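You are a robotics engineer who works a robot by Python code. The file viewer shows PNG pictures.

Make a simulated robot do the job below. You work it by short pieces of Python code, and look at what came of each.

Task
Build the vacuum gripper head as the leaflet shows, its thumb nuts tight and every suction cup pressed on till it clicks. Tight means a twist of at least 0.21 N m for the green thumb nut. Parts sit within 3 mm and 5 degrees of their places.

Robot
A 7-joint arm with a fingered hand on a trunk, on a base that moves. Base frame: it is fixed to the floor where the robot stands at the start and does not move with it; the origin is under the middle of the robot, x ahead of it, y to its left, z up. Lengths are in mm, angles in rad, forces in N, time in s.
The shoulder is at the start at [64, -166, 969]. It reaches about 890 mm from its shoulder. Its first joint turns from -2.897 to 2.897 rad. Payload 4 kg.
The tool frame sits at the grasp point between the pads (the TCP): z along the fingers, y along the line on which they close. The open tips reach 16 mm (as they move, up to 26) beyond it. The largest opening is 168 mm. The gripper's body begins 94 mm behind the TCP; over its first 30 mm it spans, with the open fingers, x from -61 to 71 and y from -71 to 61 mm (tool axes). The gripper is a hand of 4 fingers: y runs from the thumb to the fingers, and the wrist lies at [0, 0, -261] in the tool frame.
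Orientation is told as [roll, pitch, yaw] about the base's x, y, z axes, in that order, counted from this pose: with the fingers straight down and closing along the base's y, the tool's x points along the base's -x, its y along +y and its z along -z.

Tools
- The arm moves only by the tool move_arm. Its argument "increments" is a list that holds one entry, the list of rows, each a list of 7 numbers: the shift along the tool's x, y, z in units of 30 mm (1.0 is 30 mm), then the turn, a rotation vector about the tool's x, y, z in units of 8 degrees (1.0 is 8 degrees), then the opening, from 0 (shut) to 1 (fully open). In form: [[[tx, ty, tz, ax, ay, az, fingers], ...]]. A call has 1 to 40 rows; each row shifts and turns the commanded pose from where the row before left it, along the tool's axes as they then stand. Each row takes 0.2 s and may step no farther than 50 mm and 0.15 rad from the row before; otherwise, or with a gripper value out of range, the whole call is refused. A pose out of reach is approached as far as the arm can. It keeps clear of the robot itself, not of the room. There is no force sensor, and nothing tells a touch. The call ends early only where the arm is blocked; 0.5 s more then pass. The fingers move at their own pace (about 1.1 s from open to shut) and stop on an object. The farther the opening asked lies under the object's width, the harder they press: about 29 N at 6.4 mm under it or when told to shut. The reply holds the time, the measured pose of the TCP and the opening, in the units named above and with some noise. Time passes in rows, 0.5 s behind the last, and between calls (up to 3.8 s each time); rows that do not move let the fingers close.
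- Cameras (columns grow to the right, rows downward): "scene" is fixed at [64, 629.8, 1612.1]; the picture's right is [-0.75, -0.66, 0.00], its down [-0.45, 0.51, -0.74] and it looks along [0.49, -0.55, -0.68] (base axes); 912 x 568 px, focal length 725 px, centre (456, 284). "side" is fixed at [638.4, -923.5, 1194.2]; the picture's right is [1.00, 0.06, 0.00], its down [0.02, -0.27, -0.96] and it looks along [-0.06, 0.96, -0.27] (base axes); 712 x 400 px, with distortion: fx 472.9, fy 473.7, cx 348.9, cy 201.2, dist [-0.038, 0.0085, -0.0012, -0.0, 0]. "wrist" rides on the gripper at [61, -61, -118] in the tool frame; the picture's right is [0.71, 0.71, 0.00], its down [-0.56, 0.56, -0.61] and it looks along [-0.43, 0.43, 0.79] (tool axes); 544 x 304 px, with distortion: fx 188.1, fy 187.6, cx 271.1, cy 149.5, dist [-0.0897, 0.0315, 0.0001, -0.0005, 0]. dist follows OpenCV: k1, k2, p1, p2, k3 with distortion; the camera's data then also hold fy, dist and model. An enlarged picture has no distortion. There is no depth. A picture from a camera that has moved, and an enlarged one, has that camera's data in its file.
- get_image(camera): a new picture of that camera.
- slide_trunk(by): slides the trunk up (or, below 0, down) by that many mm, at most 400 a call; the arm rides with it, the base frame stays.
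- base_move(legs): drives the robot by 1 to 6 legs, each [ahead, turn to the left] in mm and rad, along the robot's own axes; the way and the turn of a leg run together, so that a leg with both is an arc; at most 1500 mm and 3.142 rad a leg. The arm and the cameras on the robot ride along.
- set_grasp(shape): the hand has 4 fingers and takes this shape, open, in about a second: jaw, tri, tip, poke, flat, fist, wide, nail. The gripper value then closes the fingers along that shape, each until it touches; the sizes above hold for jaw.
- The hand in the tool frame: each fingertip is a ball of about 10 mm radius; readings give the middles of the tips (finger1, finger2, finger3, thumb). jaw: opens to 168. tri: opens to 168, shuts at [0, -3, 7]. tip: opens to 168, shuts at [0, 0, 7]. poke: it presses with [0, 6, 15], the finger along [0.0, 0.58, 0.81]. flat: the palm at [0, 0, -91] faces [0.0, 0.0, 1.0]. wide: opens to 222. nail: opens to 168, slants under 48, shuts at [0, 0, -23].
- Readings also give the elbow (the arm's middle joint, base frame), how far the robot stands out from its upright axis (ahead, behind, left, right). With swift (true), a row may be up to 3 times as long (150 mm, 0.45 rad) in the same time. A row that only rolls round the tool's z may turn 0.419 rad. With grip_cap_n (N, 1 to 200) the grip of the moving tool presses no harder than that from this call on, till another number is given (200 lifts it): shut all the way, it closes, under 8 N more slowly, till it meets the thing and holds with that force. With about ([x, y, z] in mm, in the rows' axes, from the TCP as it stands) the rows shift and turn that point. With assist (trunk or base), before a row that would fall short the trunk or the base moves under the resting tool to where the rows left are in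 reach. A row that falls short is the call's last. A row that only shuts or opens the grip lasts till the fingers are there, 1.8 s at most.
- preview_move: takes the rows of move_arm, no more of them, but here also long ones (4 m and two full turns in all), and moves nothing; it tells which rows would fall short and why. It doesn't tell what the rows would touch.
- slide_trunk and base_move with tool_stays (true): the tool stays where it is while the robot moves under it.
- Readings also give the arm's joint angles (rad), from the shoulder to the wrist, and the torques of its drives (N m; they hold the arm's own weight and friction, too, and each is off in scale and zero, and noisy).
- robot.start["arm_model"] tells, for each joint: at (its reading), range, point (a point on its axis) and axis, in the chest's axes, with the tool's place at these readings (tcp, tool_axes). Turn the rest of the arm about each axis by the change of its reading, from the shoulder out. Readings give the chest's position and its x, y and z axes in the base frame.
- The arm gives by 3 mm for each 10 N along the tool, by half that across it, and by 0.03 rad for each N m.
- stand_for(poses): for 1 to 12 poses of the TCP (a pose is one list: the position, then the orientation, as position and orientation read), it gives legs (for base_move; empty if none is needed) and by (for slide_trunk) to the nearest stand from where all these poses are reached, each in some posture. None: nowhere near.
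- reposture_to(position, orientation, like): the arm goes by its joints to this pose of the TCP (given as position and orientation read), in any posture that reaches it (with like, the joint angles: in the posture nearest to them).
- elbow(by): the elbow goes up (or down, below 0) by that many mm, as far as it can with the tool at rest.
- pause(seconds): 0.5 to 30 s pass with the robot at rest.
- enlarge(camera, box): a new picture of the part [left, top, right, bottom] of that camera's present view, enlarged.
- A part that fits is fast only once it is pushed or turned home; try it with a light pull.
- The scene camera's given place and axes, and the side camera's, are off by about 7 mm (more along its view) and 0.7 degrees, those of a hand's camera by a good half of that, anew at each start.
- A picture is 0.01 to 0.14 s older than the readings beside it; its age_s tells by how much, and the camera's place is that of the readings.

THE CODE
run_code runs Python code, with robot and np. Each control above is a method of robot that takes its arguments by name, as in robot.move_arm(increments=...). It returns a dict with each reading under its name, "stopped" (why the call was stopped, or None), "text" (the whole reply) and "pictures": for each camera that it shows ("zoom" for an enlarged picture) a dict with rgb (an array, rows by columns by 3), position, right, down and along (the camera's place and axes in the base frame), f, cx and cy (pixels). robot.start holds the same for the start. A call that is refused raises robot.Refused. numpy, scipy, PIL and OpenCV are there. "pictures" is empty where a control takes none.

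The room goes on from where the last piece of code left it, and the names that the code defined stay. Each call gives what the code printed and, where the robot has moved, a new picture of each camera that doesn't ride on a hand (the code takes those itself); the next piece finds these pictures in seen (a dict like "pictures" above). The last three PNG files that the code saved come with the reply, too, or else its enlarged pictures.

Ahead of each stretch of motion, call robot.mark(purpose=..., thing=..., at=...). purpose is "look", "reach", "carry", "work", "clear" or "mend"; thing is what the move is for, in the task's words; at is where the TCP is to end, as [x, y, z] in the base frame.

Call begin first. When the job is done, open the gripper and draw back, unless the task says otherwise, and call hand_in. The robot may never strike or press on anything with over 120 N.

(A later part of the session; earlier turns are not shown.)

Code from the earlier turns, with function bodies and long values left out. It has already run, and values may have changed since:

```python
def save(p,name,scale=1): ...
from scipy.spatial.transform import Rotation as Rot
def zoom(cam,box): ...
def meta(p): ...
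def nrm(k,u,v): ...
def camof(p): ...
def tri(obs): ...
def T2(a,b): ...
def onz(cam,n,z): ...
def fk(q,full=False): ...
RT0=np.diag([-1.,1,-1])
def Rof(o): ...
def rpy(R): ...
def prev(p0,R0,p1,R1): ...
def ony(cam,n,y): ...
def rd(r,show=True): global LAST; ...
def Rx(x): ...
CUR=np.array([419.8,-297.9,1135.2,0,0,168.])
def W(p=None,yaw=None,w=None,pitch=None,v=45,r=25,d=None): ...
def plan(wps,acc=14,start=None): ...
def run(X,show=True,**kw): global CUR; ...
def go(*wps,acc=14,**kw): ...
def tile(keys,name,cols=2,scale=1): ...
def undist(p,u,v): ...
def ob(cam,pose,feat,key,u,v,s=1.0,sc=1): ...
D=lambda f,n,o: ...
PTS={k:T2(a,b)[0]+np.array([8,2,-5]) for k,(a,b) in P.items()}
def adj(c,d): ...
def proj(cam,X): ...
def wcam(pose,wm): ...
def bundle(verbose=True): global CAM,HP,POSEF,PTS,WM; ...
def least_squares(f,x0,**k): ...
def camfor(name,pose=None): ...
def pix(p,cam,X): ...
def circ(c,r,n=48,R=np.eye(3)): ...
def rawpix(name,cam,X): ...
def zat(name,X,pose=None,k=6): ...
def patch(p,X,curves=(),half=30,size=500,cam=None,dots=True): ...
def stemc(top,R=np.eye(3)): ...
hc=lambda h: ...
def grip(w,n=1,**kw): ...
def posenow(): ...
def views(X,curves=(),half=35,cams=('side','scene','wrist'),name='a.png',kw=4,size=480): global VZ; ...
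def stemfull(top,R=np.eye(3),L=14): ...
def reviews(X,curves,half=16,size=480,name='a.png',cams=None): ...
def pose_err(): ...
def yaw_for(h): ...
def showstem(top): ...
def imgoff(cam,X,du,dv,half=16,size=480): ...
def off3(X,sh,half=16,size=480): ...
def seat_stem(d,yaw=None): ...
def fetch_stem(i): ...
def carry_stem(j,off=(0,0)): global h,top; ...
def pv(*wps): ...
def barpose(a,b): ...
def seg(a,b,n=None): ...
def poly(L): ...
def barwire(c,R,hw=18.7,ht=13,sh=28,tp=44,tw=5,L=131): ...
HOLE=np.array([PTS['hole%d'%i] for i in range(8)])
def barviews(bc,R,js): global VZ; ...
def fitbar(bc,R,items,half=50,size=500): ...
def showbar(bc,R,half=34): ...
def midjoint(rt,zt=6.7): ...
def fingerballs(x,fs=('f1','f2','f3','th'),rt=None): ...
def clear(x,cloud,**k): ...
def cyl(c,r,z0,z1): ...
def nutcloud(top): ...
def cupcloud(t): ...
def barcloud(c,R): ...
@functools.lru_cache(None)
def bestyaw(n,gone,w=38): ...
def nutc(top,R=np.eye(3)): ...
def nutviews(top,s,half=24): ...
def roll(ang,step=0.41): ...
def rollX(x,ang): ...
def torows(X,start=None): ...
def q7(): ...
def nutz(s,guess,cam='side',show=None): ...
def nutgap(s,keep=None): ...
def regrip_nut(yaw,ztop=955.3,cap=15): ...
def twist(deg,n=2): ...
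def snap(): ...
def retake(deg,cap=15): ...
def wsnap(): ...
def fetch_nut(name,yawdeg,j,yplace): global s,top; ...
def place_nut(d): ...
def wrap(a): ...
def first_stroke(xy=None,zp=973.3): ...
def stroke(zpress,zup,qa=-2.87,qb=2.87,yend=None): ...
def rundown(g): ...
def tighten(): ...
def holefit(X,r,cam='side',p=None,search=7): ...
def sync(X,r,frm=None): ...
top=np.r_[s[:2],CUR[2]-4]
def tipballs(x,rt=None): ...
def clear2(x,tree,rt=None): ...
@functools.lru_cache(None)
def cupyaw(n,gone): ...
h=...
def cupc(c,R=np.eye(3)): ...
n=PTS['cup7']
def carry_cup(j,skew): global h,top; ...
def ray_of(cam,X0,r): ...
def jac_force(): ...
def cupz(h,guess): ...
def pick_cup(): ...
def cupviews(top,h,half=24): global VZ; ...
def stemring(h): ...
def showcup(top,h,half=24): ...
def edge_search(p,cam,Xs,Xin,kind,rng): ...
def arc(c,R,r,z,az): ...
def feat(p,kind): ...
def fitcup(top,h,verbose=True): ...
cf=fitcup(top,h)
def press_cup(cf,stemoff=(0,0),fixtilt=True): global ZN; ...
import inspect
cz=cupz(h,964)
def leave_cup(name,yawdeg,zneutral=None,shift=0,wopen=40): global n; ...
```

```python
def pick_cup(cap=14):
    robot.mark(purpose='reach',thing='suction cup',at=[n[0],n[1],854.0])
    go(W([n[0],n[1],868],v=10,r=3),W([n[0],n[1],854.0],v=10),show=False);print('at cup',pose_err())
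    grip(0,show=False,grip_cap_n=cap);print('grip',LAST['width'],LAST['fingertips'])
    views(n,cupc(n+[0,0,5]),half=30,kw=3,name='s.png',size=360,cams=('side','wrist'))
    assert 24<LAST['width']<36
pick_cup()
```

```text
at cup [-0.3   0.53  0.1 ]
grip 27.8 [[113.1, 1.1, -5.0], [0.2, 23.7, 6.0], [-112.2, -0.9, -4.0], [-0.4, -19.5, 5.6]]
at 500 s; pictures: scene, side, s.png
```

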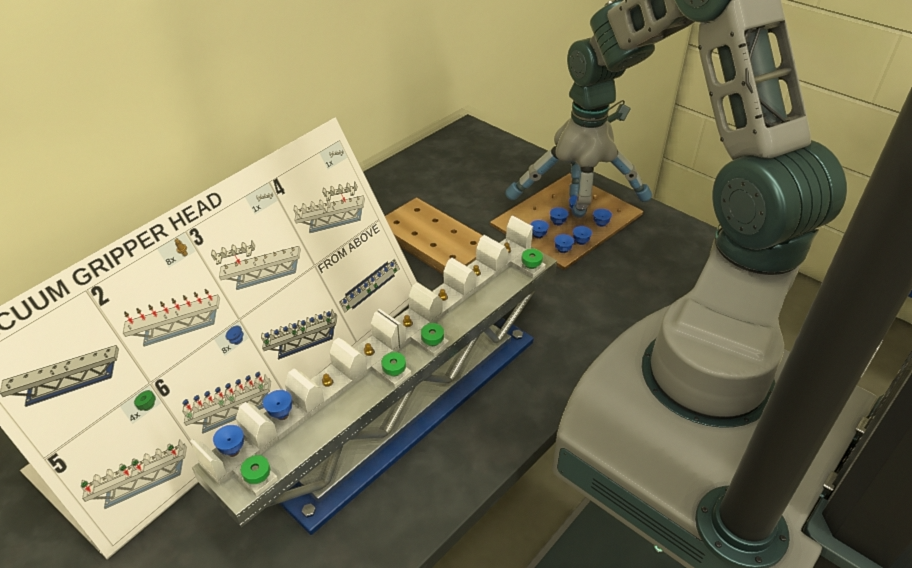

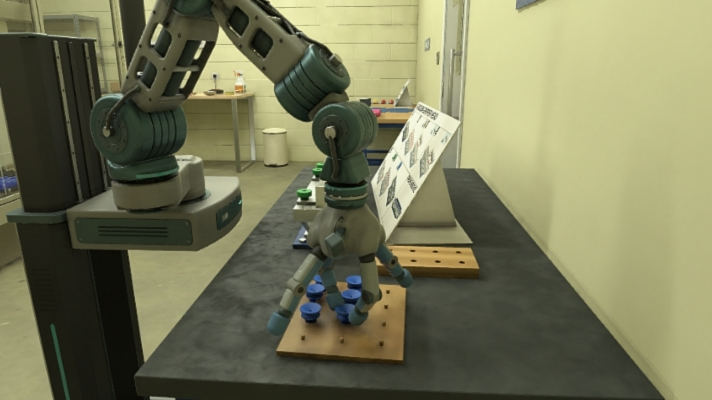

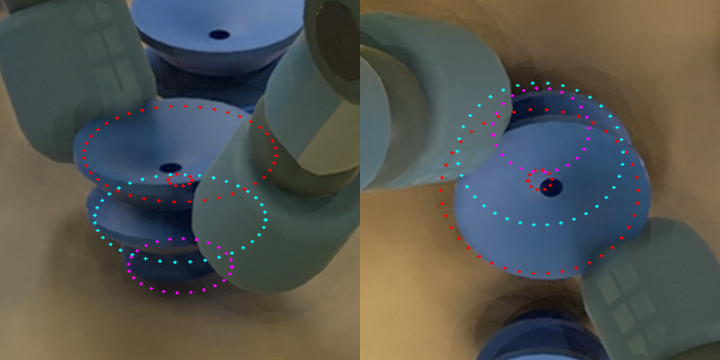

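```python
carry_cup(5,22)
cf=fitcup(top,h)
```

```text
n 27 cmd [556.46 314.92 982.     1.93   0.     0.  ] err [-2.36  2.18 -0.1 ]
t 505.8 p [554.1, 317.1, 981.9] o [0.005, 0.004, 1.933] w 27.9 stop None 
  q [0.387, -1.513, 0.433, 1.538, -0.003, 1.176, -2.375] tq [0.3, -0.13, -14.54, -5.72, -0.11, -0.12, 0.02] 
  tips [[96.7, 0.5, 6.0], [-0.5, 22.0, 5.8], [-108.9, 0.1, 0.4], [-0.7, -20.5, 6.0]] chest [160.7, 1.0, 1099.0]
cup [-3.75 -0.34  0.53] tilt deg [ 1.2  -2.21] hand [-2.61  0.94  0.31] bottom-stem [-2.94  0.1 ] med 0.34 ['scene', 'wrist'] [('side', 'b', 0, 17), ('side', 'l', 0, 17), ('scene', 'b', 0, 19), ('scene', 'b', -12, 16), ('wrist', 'b', 0, 17), ('wrist', 'b', -12, 17), ('wrist', 'y', 8, 16)]
at 506 s; pictures: scene, side, a.png
```

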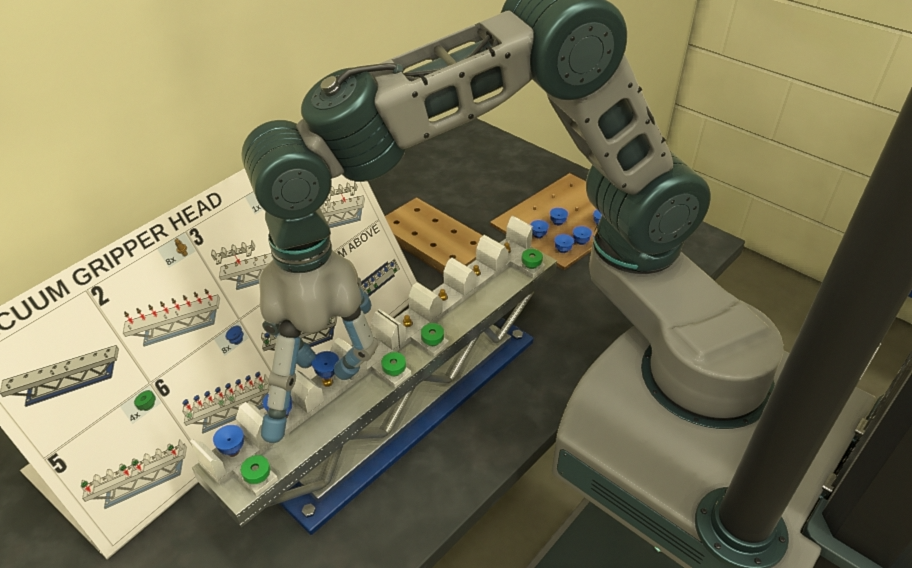

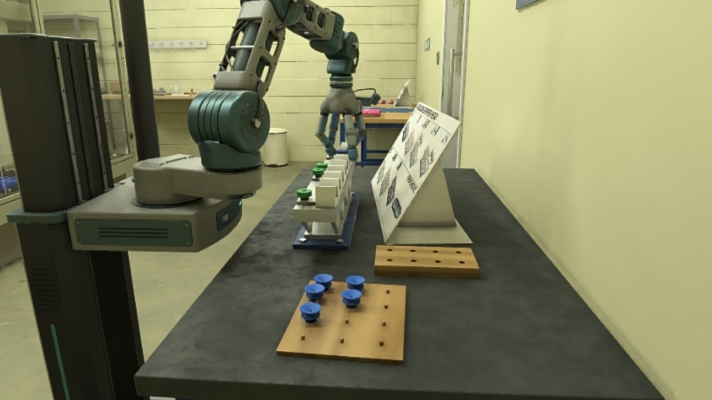

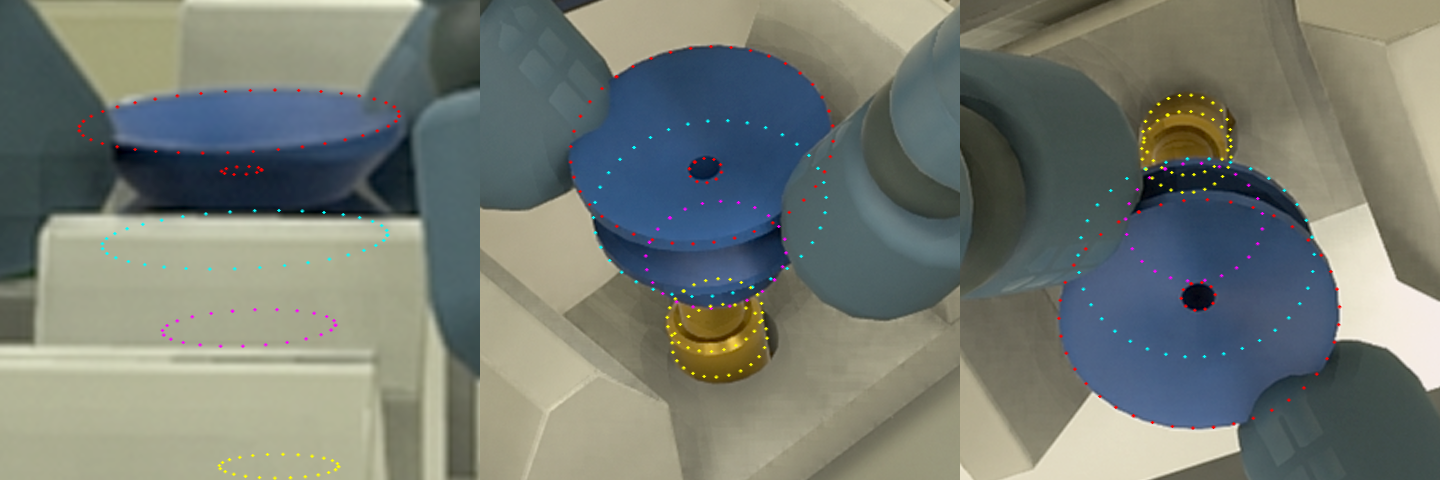

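```python
cz=press_cup(cf)
assert cz[0]<965.3,cz
def pull():
    robot.mark(purpose='work',thing='suction cup',at=[CUR[0],CUR[1],ZN+3.5])
    go(W([CUR[0],CUR[1],ZN+3.5],v=5),show=False)
    cz=cupz(h,964);print('pull',pose_err(),LAST['joint torques'],LAST['fingertips'],cz)
    cupviews(np.r_[h[:2],cz[0]],h);return cz
pull()
```

```text
on [-1.58  1.49  0.68] [0.35, 0.36, -13.55, -5.37, 0.01, -0.11, 0.04] (971.18, 0.03, -74)
Traceback (most recent call last):
  File "code107", line 1, in <module>
    cz=press_cup(cf)
  File "code101", line 10, in press_cup
    assert cz[0]<971 and cz[1]<1.2,cz
           ^^^^^^^^^^^^^^^^^^^^^^^
AssertionError: (971.18, 0.03, -74)
at 507 s; pictures: scene, side, 642_zoom.png
```

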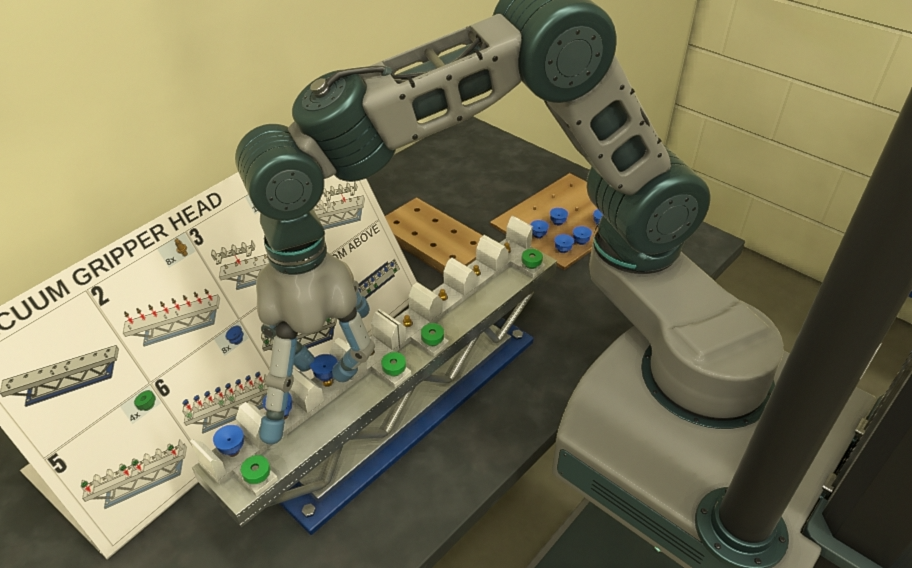

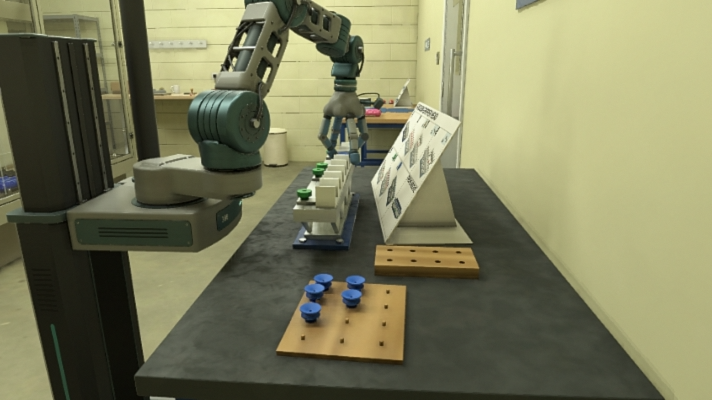

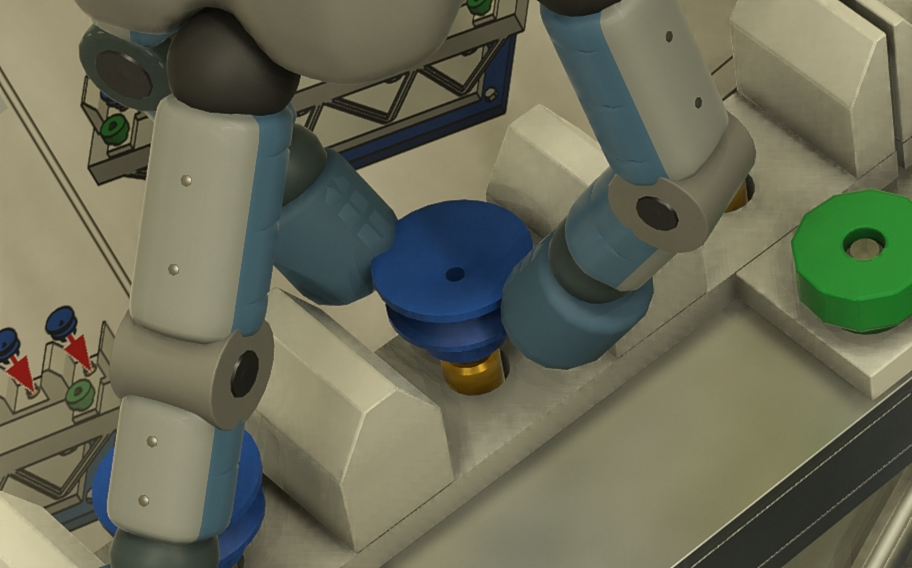

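```python
top=np.r_[h[:2],971];cupviews(top,h);cf2=fitcup(top,h);print(CUR,ZN)
```

```text
cup [ 0.65 -0.58 -0.92] tilt deg [1.94 1.36] hand [-1.92  1.1   0.96] bottom-stem [0.15 0.13] med 0.32 ['scene', 'wrist'] [('side', 'b', 0, 17), ('scene', 'b', 0, 19), ('scene', 'b', -12, 12), ('wrist', 'b', 0, 17), ('wrist', 'b', -12, 16), ('wrist', 'y', 8, 13)]
[560.38 314.81 973.02   1.93   0.04   0.  ] 968.8197033213195
at 507 s; pictures: a.png
```

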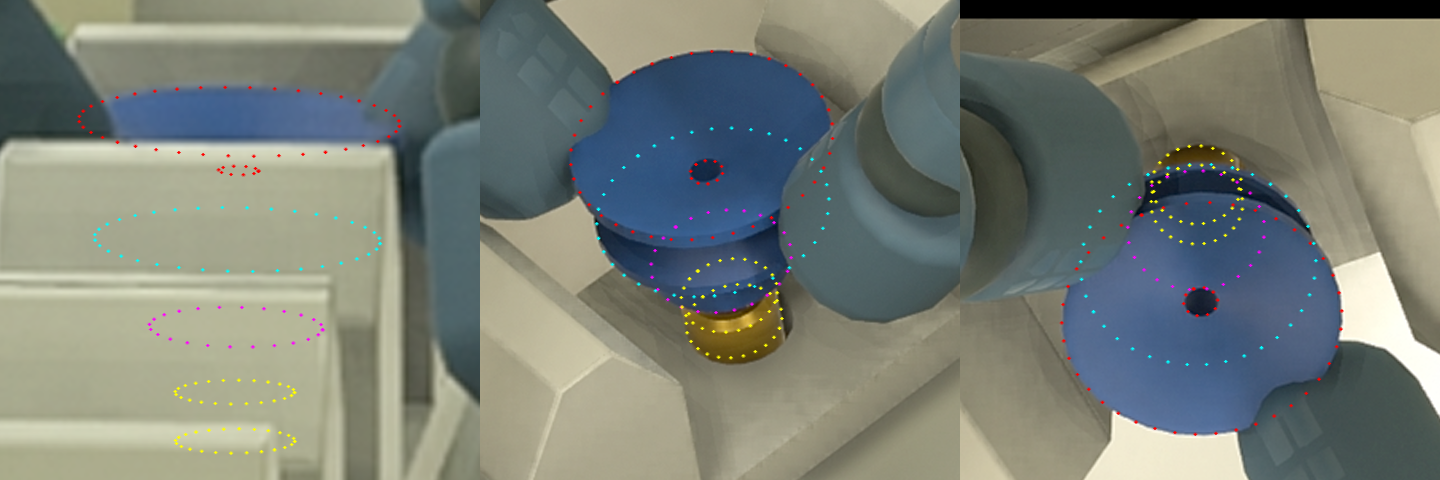

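```python
def press_home(extra=0):
    robot.mark(purpose='work',thing='suction cup',at=[CUR[0],CUR[1],ZN-8-extra])
    go(W([CUR[0],CUR[1],ZN-8-extra],v=3.5),show=False,grip_cap_n=200);cz=cupz(h,965);print('pressed',pose_err(),LAST['joint torques'],LAST['fingertips'],cz)
    cupviews(np.r_[h[:2],cz[0]],h);return cz
def press_cup(cf,stemoff=(0,0),fixtilt=True):
    global ZN
    c,R,x=cf;bot=c+R@[0,0,-21];dp=-x[4]*0.8 if (fixtilt and abs(x[4])>0.025) else 0
    Rc=Rot.from_euler('y',dp).as_matrix()
    tgt=np.r_[h[:2]+stemoff,953.3];p=tgt+Rc@(CUR[:3]-bot)
    ZN=p[2]-(953.3-943.5)
    robot.mark(purpose='carry',thing='suction cup',at=[p[0],p[1],ZN+4])
    go(W(p,pitch=CUR[4]+dp,v=6,r=0.7),W([p[0],p[1],ZN+4.2],v=3.5),show=False);t0=LAST['joint torques'];cz=cupz(h,968);print('on',pose_err(),t0,cz)
    assert cz[0]<971.6 and cz[1]<1.2,cz
    return press_home()
def pull():
    robot.mark(purpose='work',thing='suction cup',at=[CUR[0],CUR[1],ZN+3.5])
    go(W([CUR[0],CUR[1],ZN+3.5],v=5),show=False)
    cz=cupz(h,964);print('pull',pose_err(),LAST['joint torques'],LAST['fingertips'],cz)
    cupviews(np.r_[h[:2],cz[0]],h);return cz
cz=press_home()
assert cz[0]<965.3,cz
pull()
```

```text
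pressed [-1.78  2.49  5.18] [0.27, 0.64, -9.02, -2.79, 0.18, -0.11, 0.1] [[96.7, 0.5, 6.0], [0.1, 21.9, 5.3], [-100.5, 0.0, 4.3], [0.2, -18.8, 5.0]] (964.94, 0.08, -67)
pull [-1.58  0.69 -2.52] [0.06, 0.54, -18.24, -8.13, 0.08, 0.1, 0.09] [[96.2, 0.5, 6.1], [0.2, 22.5, 6.5], [-97.3, -0.2, 4.9], [0.1, -20.8, 6.0]] (967.07, 0.58, -67)
at 509 s; pictures: scene, side, a.png
```

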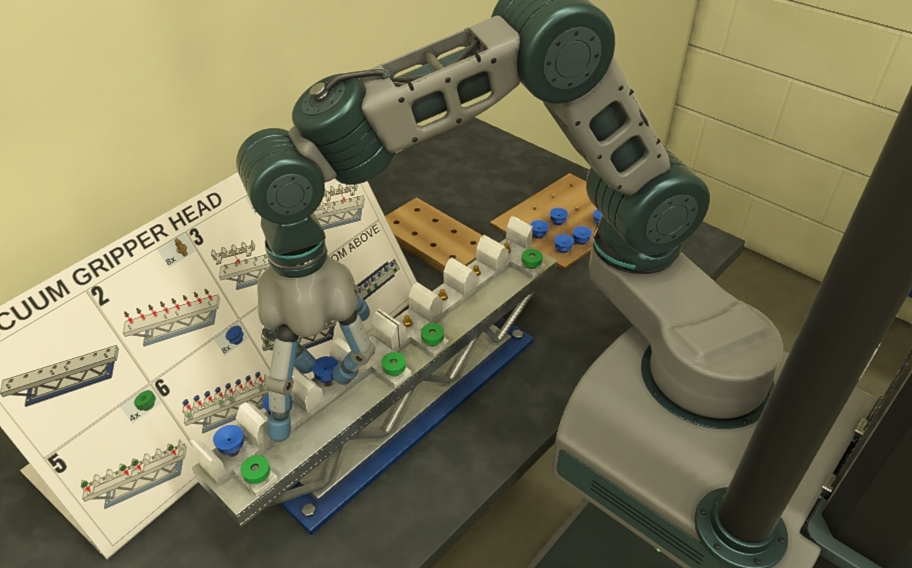

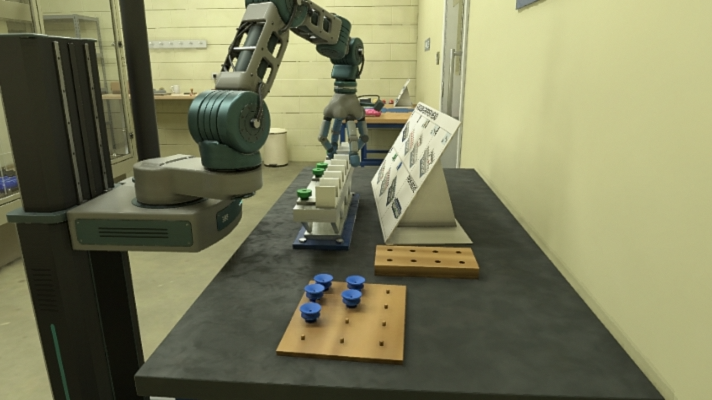

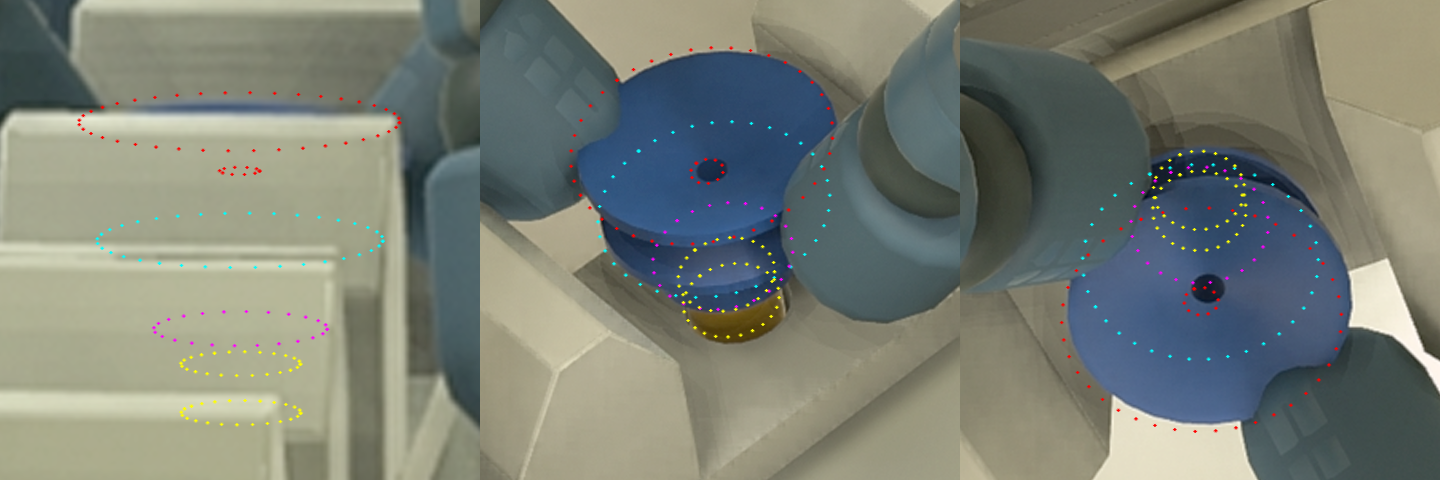

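```python
top=np.r_[h[:2],965.5];cupviews(top,h);cf2=fitcup(top,h);print(CUR,ZN,LAST['position'],LAST['orientation'])
```

```text
cup [ 0.91 -1.36  0.03] tilt deg [2.38 3.3 ] hand [-1.66  0.65 -2.62] bottom-stem [-0.3  -0.49] med 0.24 ['scene', 'wrist'] [('scene', 'b', 0, 19), ('scene', 'b', -12, 11), ('wrist', 'b', 0, 17), ('wrist', 'b', -12, 17)]
[560.38 314.81 972.32   1.93   0.04   0.  ] 968.8197033213195 [558.8, 315.5, 969.8] [0.036, -0.01, 1.933]
at 509 s; pictures: a.png
```

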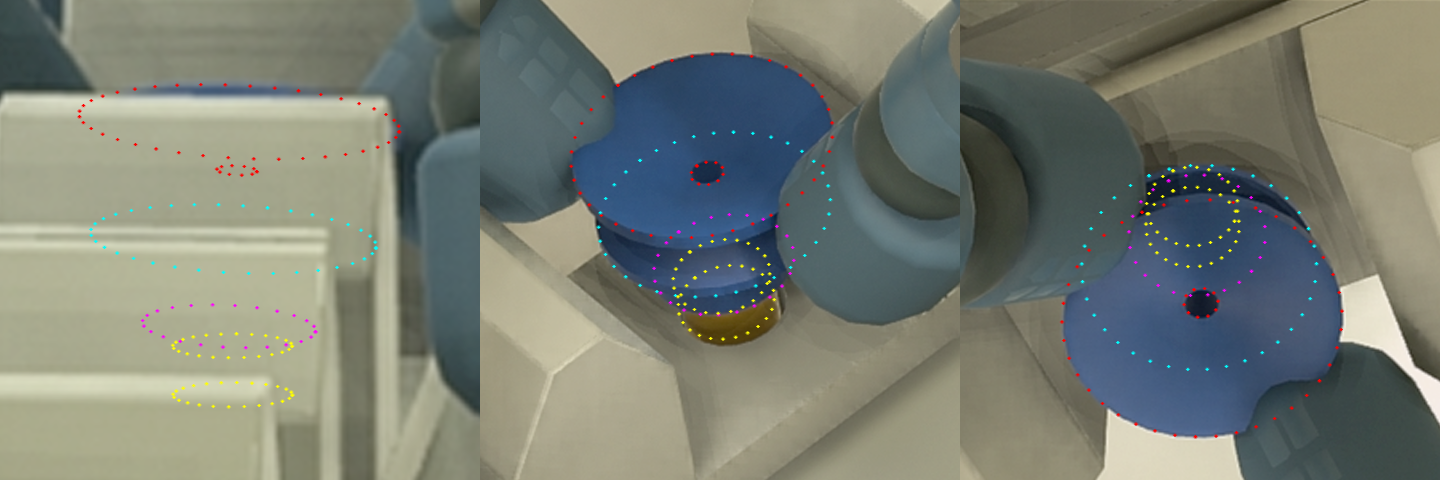

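```python
def open_cup(shift=0,wopen=40):
    x=CUR.copy();ty=-Rx(x)[:,1] if Rx(x)[0,1]<0 else Rx(x)[:,1]
    x[2]=ZN;x[5]=wopen;x[:3]+=ty*shift;robot.mark(purpose='clear',thing='suction cup',at=[x[0],x[1],1011])
    run([x,x],show=False);cz=cupz(h,964.5);print('open',LAST['width'],LAST['fingertips'],pose_err(),cz);assert LAST['width']>35
    t=np.r_[h[:2],964.0];cupviews(t,h);cf=fitcup(t,h);print('rest top',cf[0][2]);return cf
def next_cup(name,yawdeg):
    global n
    here=CUR[:3].copy();n=PTS[name];y=np.radians(yawdeg);y0=CUR[3]
    wp=[W([here[0],here[1],1012],v=22,r=16)]
    if here[1]>130: wp.append(W([566,60,1012],r=60,w=46,pitch=0))
    wp+=[W([590,-205,1005],r=50,yaw=y0+(y-y0)*0.5,w=46,pitch=0),W([n[0],n[1],915],yaw=y,r=25),W([n[0],n[1],877],v=22)]
    X=plan(wp);pr=robot.preview_move(increments=[torows(X)])['text'].split('\n')[0];assert pr.startswith('every'),pr
    robot.mark(purpose='reach',thing='suction cup',at=[n[0],n[1],853.6])
    run(X,show=False);print(LAST['fingertips'],LAST['joint angles'],LAST['orientation']);sync(n,2.0,here)
cf3=open_cup()
```

```text
open 42.9 [[108.3, -0.3, -0.5], [0.1, 29.9, 5.9], [-106.7, 0.1, -0.3], [0.1, -29.4, 5.7]] [-1.88  0.49  0.78] (966.93, 0.24, -70)
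cup [ 0.87 -1.02  1.71] tilt deg [2.57 2.78] hand [-2.03  0.54  0.8 ] bottom-stem [-0.15 -0.07] med 0.2 ['scene', 'wrist'] [('side', 'b', 0, 4), ('scene', 'b', 0, 19), ('scene', 'b', -12, 11), ('wrist', 'b', 0, 17), ('wrist', 'b', -12, 17)]
rest top 965.7055289322897
at 510 s; pictures: scene, side, a.png
```

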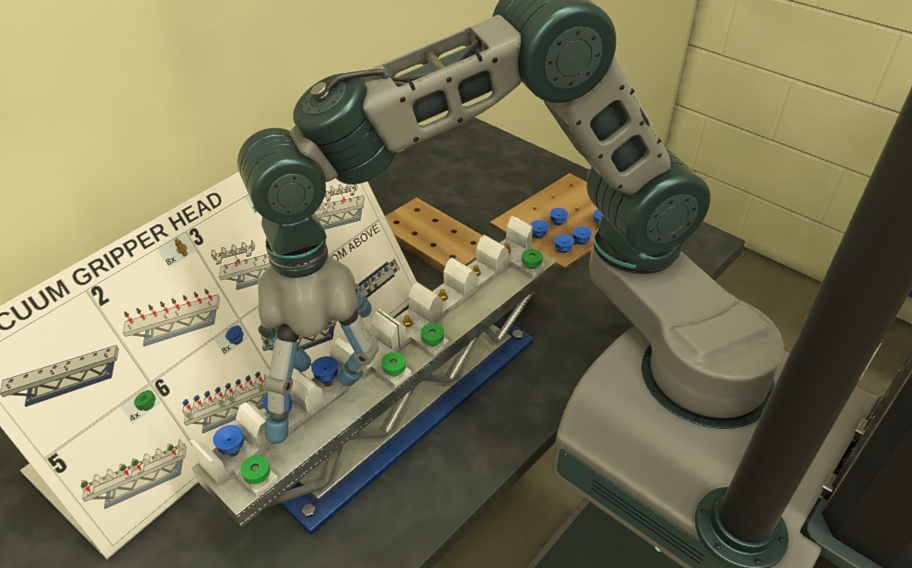

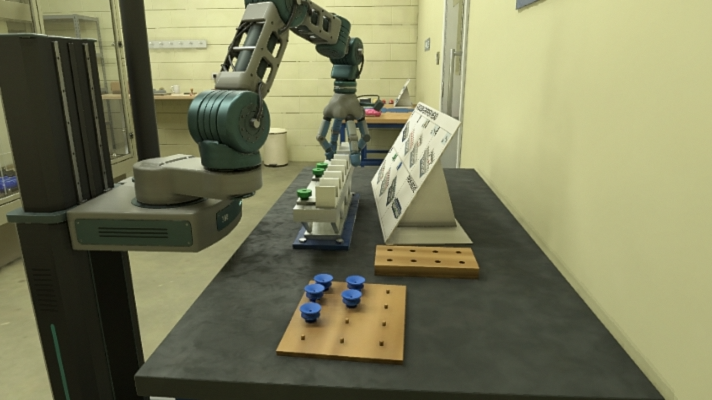

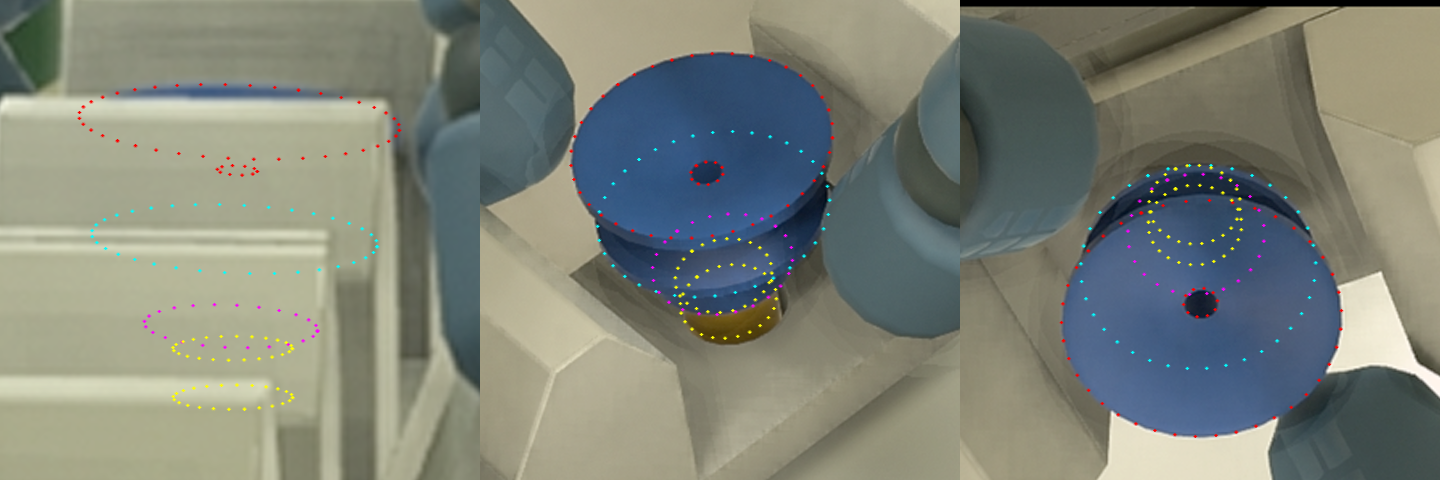

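```python
def rest(z=964.5):
    t=np.r_[h[:2],z];cupviews(t,h);cf=fitcup(t,h);print('  top',round(cf[0][2],2),'cupz',cupz(h,z),'err',pose_err(),LAST['joint torques'],LAST['fingertips'][1],LAST['fingertips'][3]);return cf
x=CUR.copy();x[0]-=0.7;x[1]+=0.5;x[2]=969.4;x[5]=0
robot.mark(purpose='mend',thing='suction cup',at=[x[0],x[1],958])
run([x,x,x],show=False,grip_cap_n=200);print(LAST['width']);rest(965.5)
go(W([CUR[0],CUR[1],957.5],v=3.5),show=False);rest()
```

```text
30.6
cup [ 0.8  -1.14  0.67] tilt deg [3.08 2.14] hand [-2.37  1.1  -0.1 ] bottom-stem [ 0.01 -0.01] med 0.32 ['scene', 'wrist'] [('side', 'b', 0, 12), ('scene', 'b', 0, 19), ('scene', 'b', -12, 14), ('wrist', 'b', 0, 17), ('wrist', 'b', -12, 16)]
  top 966.17 cupz (967.74, 0.35, -60) err [-1.58 -0.11 -1.  ] [0.96, 0.88, -16.62, -7.16, 0.14, 0.02, 0.08] [0.1, 22.2, 4.9] [0.6, -21.0, 4.3]
cup [ 0.75 -0.89 -0.29] tilt deg [2.55 2.08] hand [-2.26  1.59  7.99] bottom-stem [-0.01  0.05] med 0.3 ['scene', 'wrist'] [('scene', 'b', 0, 19), ('scene', 'b', -12, 12), ('wrist', 'b', 0, 17), ('wrist', 'b', -12, 16)]
  top 964.21 cupz (965.48, 0.26, -66) err [-2.78  0.29  7.9 ] [0.73, 1.19, -7.6, -2.16, 0.29, 0.33, 0.07] [0.1, 22.2, 4.9] [0.5, -20.1, 4.5]
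at 513 s; pictures: scene, side, a.png
```

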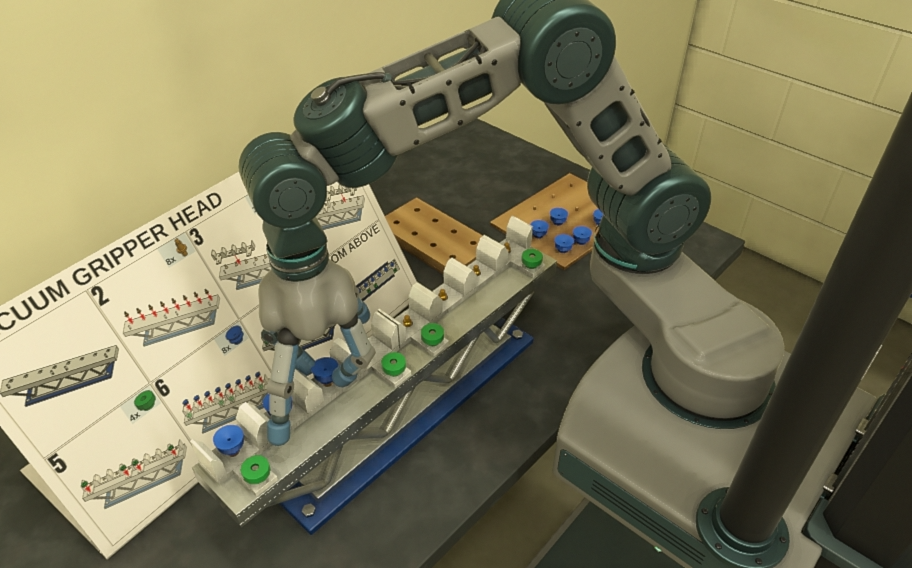

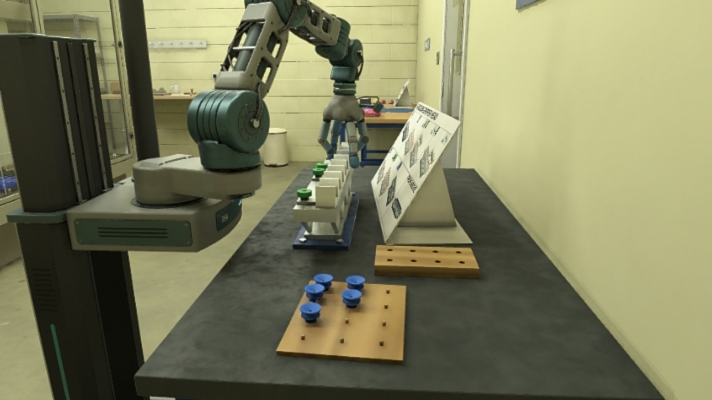

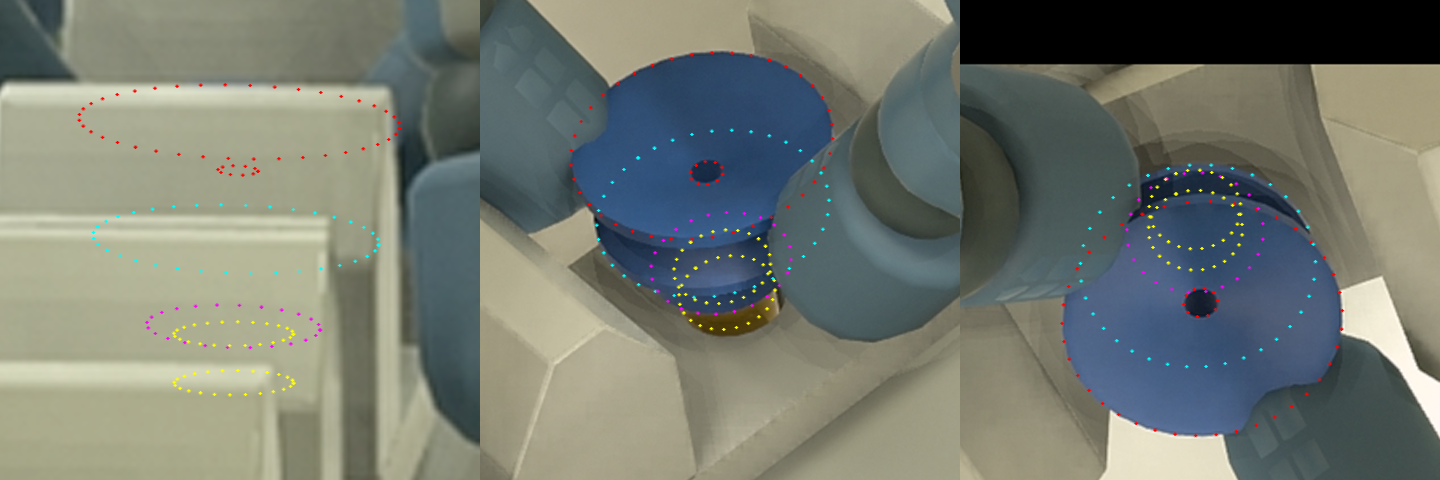

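```python
robot.mark(purpose='work',thing='suction cup',at=[CUR[0],CUR[1],971.5])
go(W([CUR[0],CUR[1],971.5],v=5),show=False);rest()
```

```text
cup [ 1.18 -2.24  4.95] tilt deg [4.87 2.67] hand [-1.86  0.3   0.61] bottom-stem [ 0.2  -0.46] med 0.25 ['scene', 'wrist'] [('side', 'b', 0, 16), ('scene', 'b', 0, 19), ('scene', 'b', -12, 10), ('wrist', 'b', 0, 17), ('wrist', 'b', -12, 17), ('wrist', 'y', 8, 8)]
  top 969.45 cupz (971.75, 0.95, -67) err [-2.08  0.19  1.4 ] [-0.2, 1.16, -14.3, -6.2, 0.08, -0.01, 0.09] [0.1, 22.2, 4.9] [0.5, -20.1, 4.5]
at 515 s; pictures: scene, side, a.png
```

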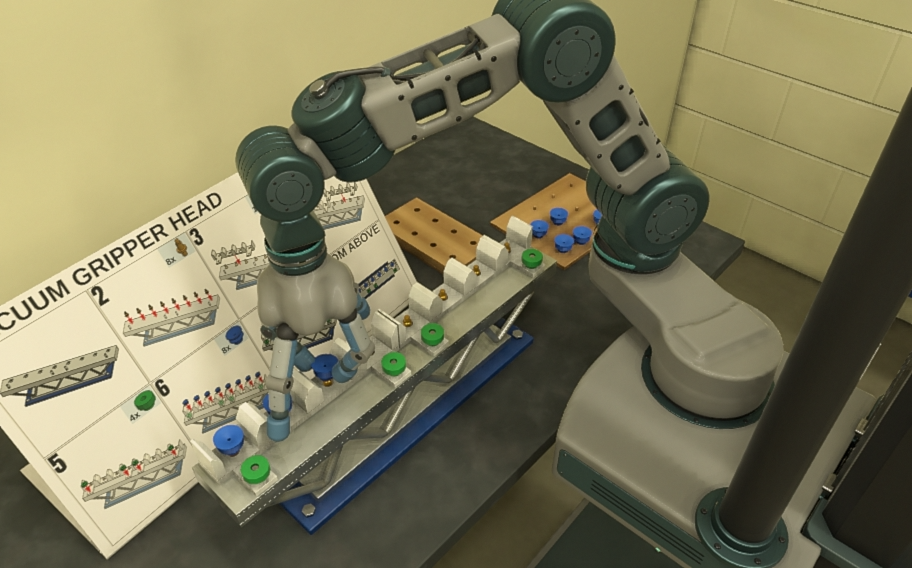

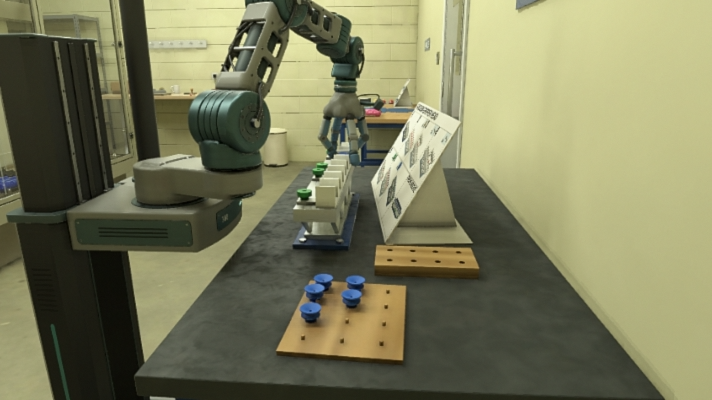

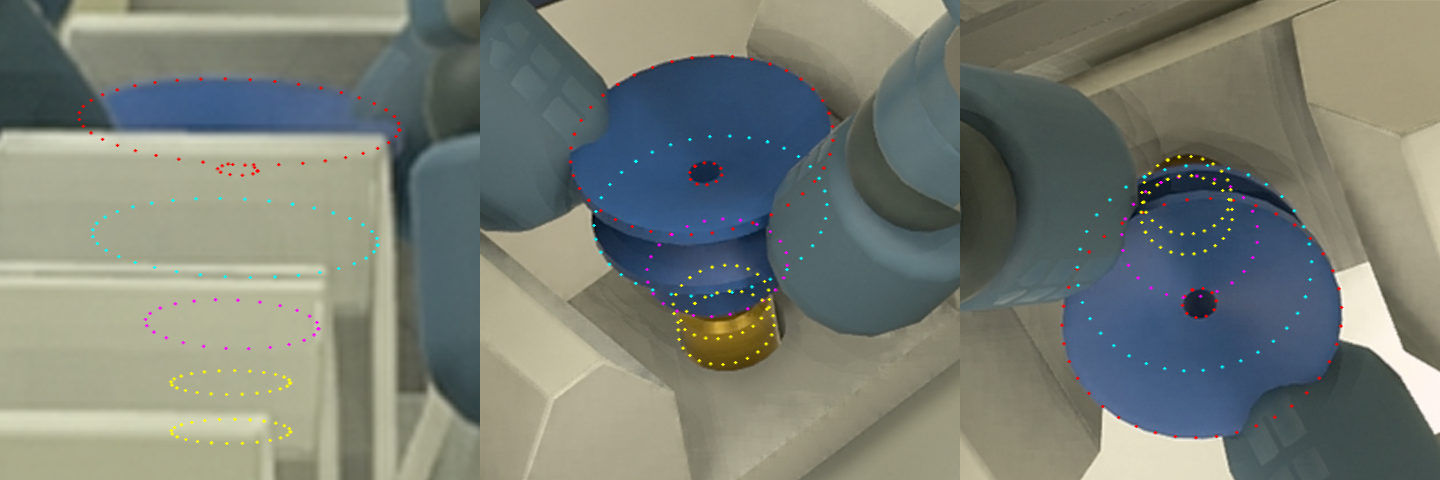

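```python
src=inspect.getsource(plan)
def Rx(x): # state: X,Y,Z,yaw,pitch(about base y),width,roll(about base x)
    return Rot.from_euler('x',x[6] if len(x)>6 else 0).as_matrix()@Rot.from_euler('y',x[4]).as_matrix()@Rot.from_euler('z',x[3]).as_matrix()@RT0
def W(p=None,yaw=None,w=None,pitch=None,v=45,r=25,d=None,roll=None):
    return dict(p=p,yaw=yaw,w=w,pitch=pitch,v=v,r=r,d=d,roll=roll)
s2=src.replace("        if k['w'] is not None: x[5]=k['w']\n","        if k['w'] is not None: x[5]=k['w']\n        if k['roll'] is not None: x[6]=k['roll']\n").replace("np.linalg.norm(b[3:5]-a[3:5])","np.linalg.norm((b-a)[[3,4,6]])").replace("range(6)","range(7)")
assert s2.count('roll')==2 and 'range(7)' in s2
exec(s2,globals())
CUR=np.r_[CUR,0.0]
robot.mark(purpose='mend',thing='suction cup',at=[CUR[0],CUR[1],982])
go(W([CUR[0],CUR[1],982],v=7),show=False);cf=rest(978.5)
```

```text
cup [ 1.23 -2.4   1.89] tilt deg [3.13 1.84] hand [-1.93  0.14  0.69] bottom-stem [ 0.55 -1.25] med 0.21 ['scene', 'wrist'] [('side', 'b', 0, 17), ('side', 'l', 0, 16), ('scene', 'b', 0, 19), ('scene', 'b', -12, 11), ('wrist', 'b', 0, 17), ('wrist', 'b', -12, 17), ('wrist', 'y', 8, 17)]
  top 980.39 cupz (983.07, 1.17, -80) err [-2.98  0.69 -0.3 ] [-0.57, 0.13, -13.89, -6.21, -0.05, -0.06, 0.06] [-0.6, 21.1, 6.0] [-0.5, -20.4, 3.6]
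at 516 s; pictures: scene, side, a.png
```

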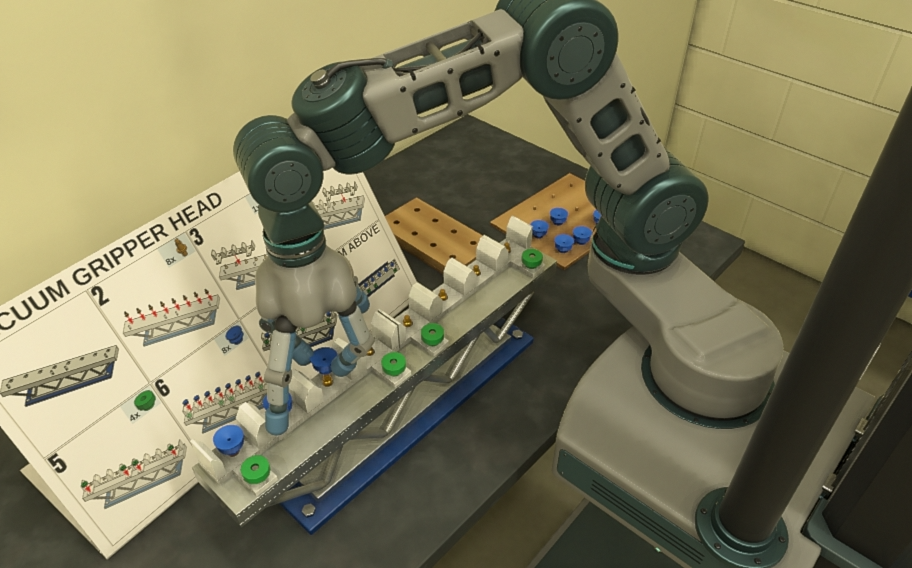

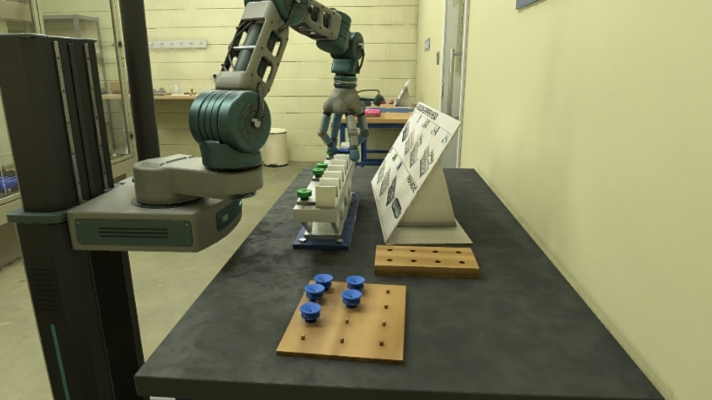

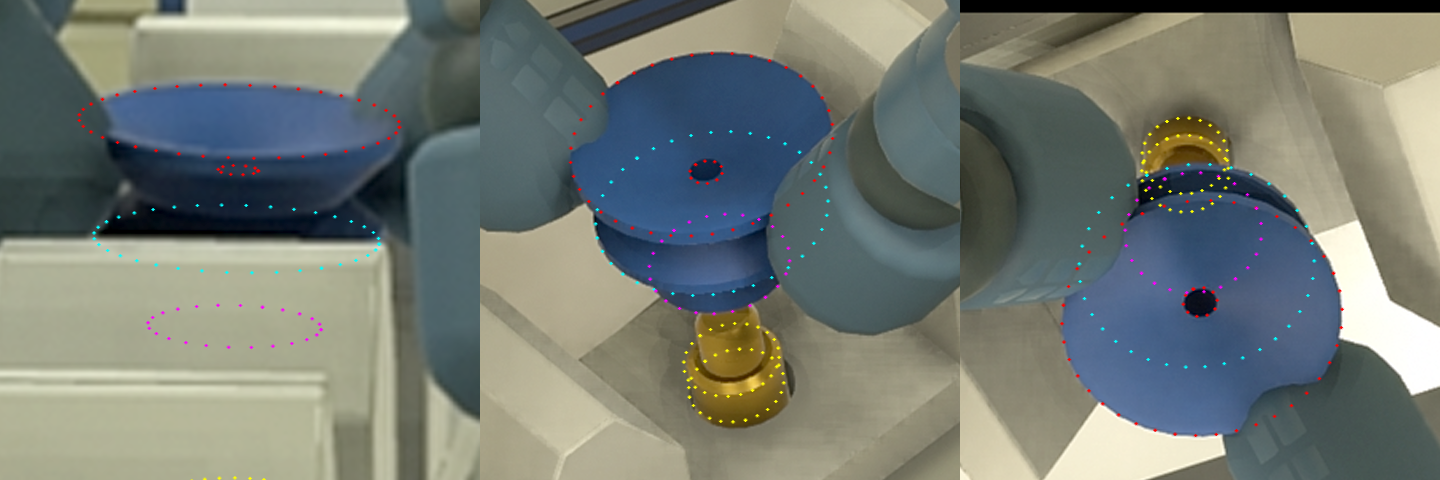

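```python
def onto(cf,stemoff=(0,0),g=0.9,purpose='carry'):
    global ZN
    c,R,x=cf;bot=c+R@[0,0,-21];dp=-x[4]*g;dr=-x[3]*g
    Rc=Rot.from_rotvec([dr,dp,0]).as_matrix()
    tgt=np.r_[h[:2]+stemoff,953.3];p=tgt+Rc@(CUR[:3]-bot)
    ZN=p[2]-(953.3-943.5)
    robot.mark(purpose=purpose,thing='suction cup',at=[p[0],p[1],ZN+6])
    go(W(p,pitch=CUR[4]+dp,roll=CUR[6]+dr,v=6,r=0.7),W([p[0],p[1],ZN+5.5],v=3.5),show=False);print('on',CUR,ZN)
    return rest(970)
cf2=onto(cf,purpose='mend')
```

```text
on [558.47 317.68 971.53   1.93   0.01   0.    -0.05] 966.0258134794498
cup [0.44 0.68 0.65] tilt deg [-0.52  1.34] hand [-1.98  0.75  1.2 ] bottom-stem [-0.06  0.49] med 0.28 ['scene', 'wrist'] [('side', 'b', 0, 9), ('scene', 'b', 0, 19), ('scene', 'b', -12, 14), ('wrist', 'b', 0, 16), ('wrist', 'b', -12, 16), ('wrist', 'y', 8, 13)]
  top 970.65 cupz (970.96, 0.68, -74) err [-1.47  1.12  0.57] [-0.57, -0.08, -13.39, -5.49, 0.08, -0.22, 0.09] [-0.6, 21.1, 6.0] [0.2, -21.8, 4.1]
at 518 s; pictures: scene, side, a.png
```

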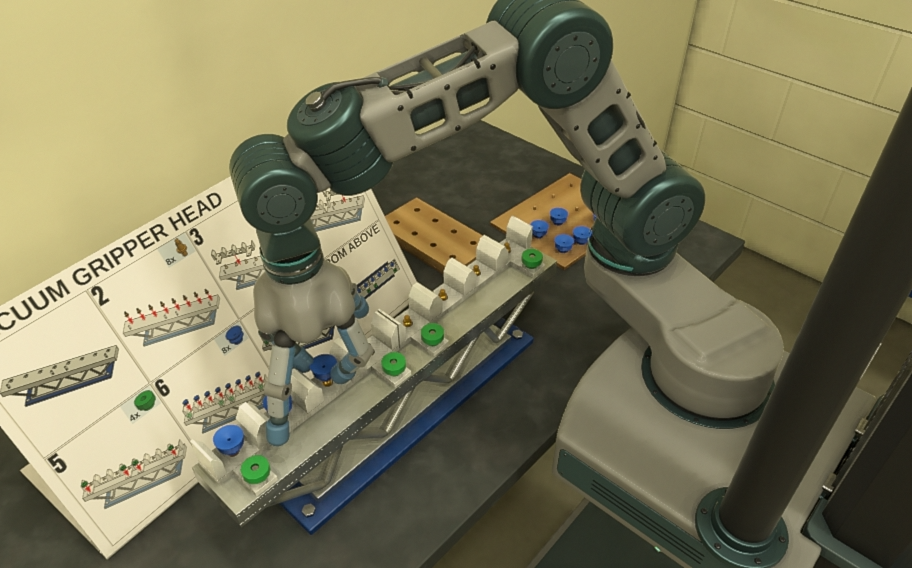

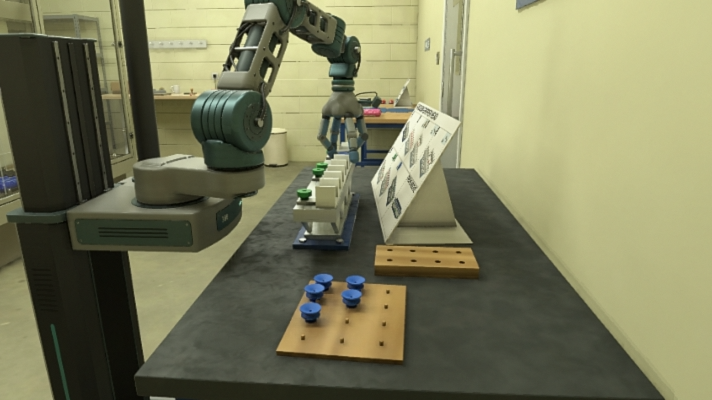

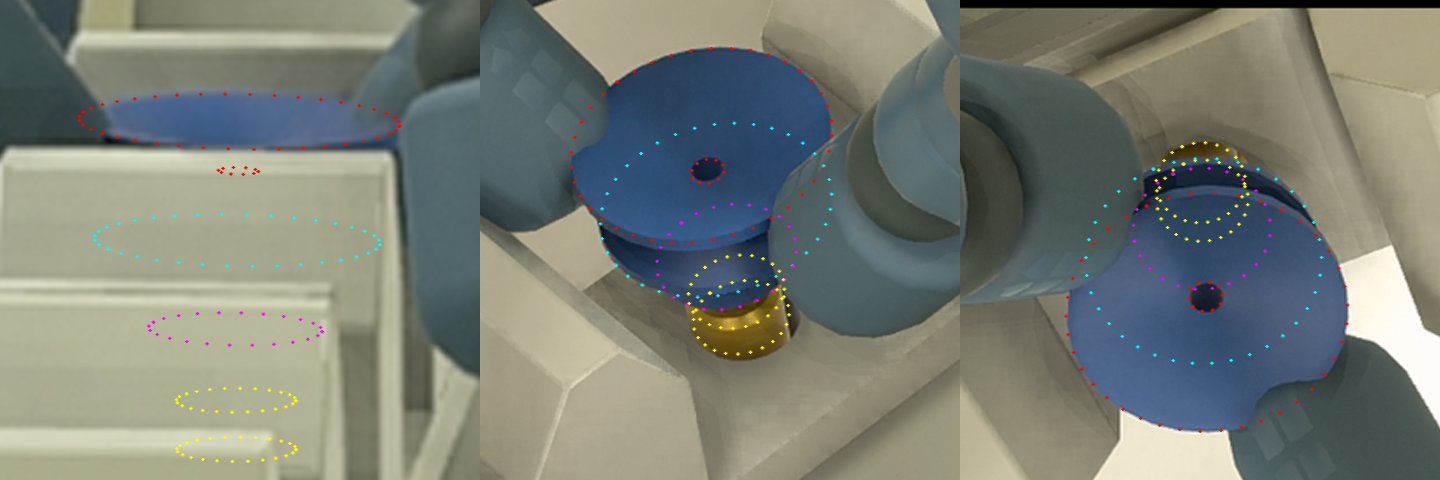

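```python
def home(cf,depth=9,g=0.7):
    c,R,x=cf;e=(c-h)[:2]
    p=CUR[:3].copy();p[:2]-=g*e
    robot.mark(purpose='work',thing='suction cup',at=[p[0],p[1],ZN-depth])
    go(W([p[0],p[1],CUR[2]-2],pitch=CUR[4]-g*x[4],roll=CUR[6]-g*x[3],v=3.5,r=1),W([p[0],p[1],ZN-depth],v=3.5),show=False,grip_cap_n=200);print('pressed',CUR)
    return rest(964.3)
cf3=home(cf2)
```

```text
pressed [558.17 317.2  957.03   1.93  -0.01   0.    -0.04]
cup [-0.05  0.48 -0.61] tilt deg [-1.73 -0.99] hand [-2.58  0.97  6.82] bottom-stem [ 0.31 -0.15] med 0.31 ['scene', 'wrist'] [('scene', 'b', 0, 19), ('scene', 'b', -12, 19), ('wrist', 'b', 0, 17), ('wrist', 'b', -12, 17)]
  top 963.69 cupz (964.43, 0.55, -60) err [-1.97  1.8   6.57] [-0.74, -0.37, -6.85, -2.05, -0.32, -0.52, -0.01] [0.9, 21.2, 4.6] [0.2, -21.8, 4.1]
at 519 s; pictures: scene, side, a.png
```

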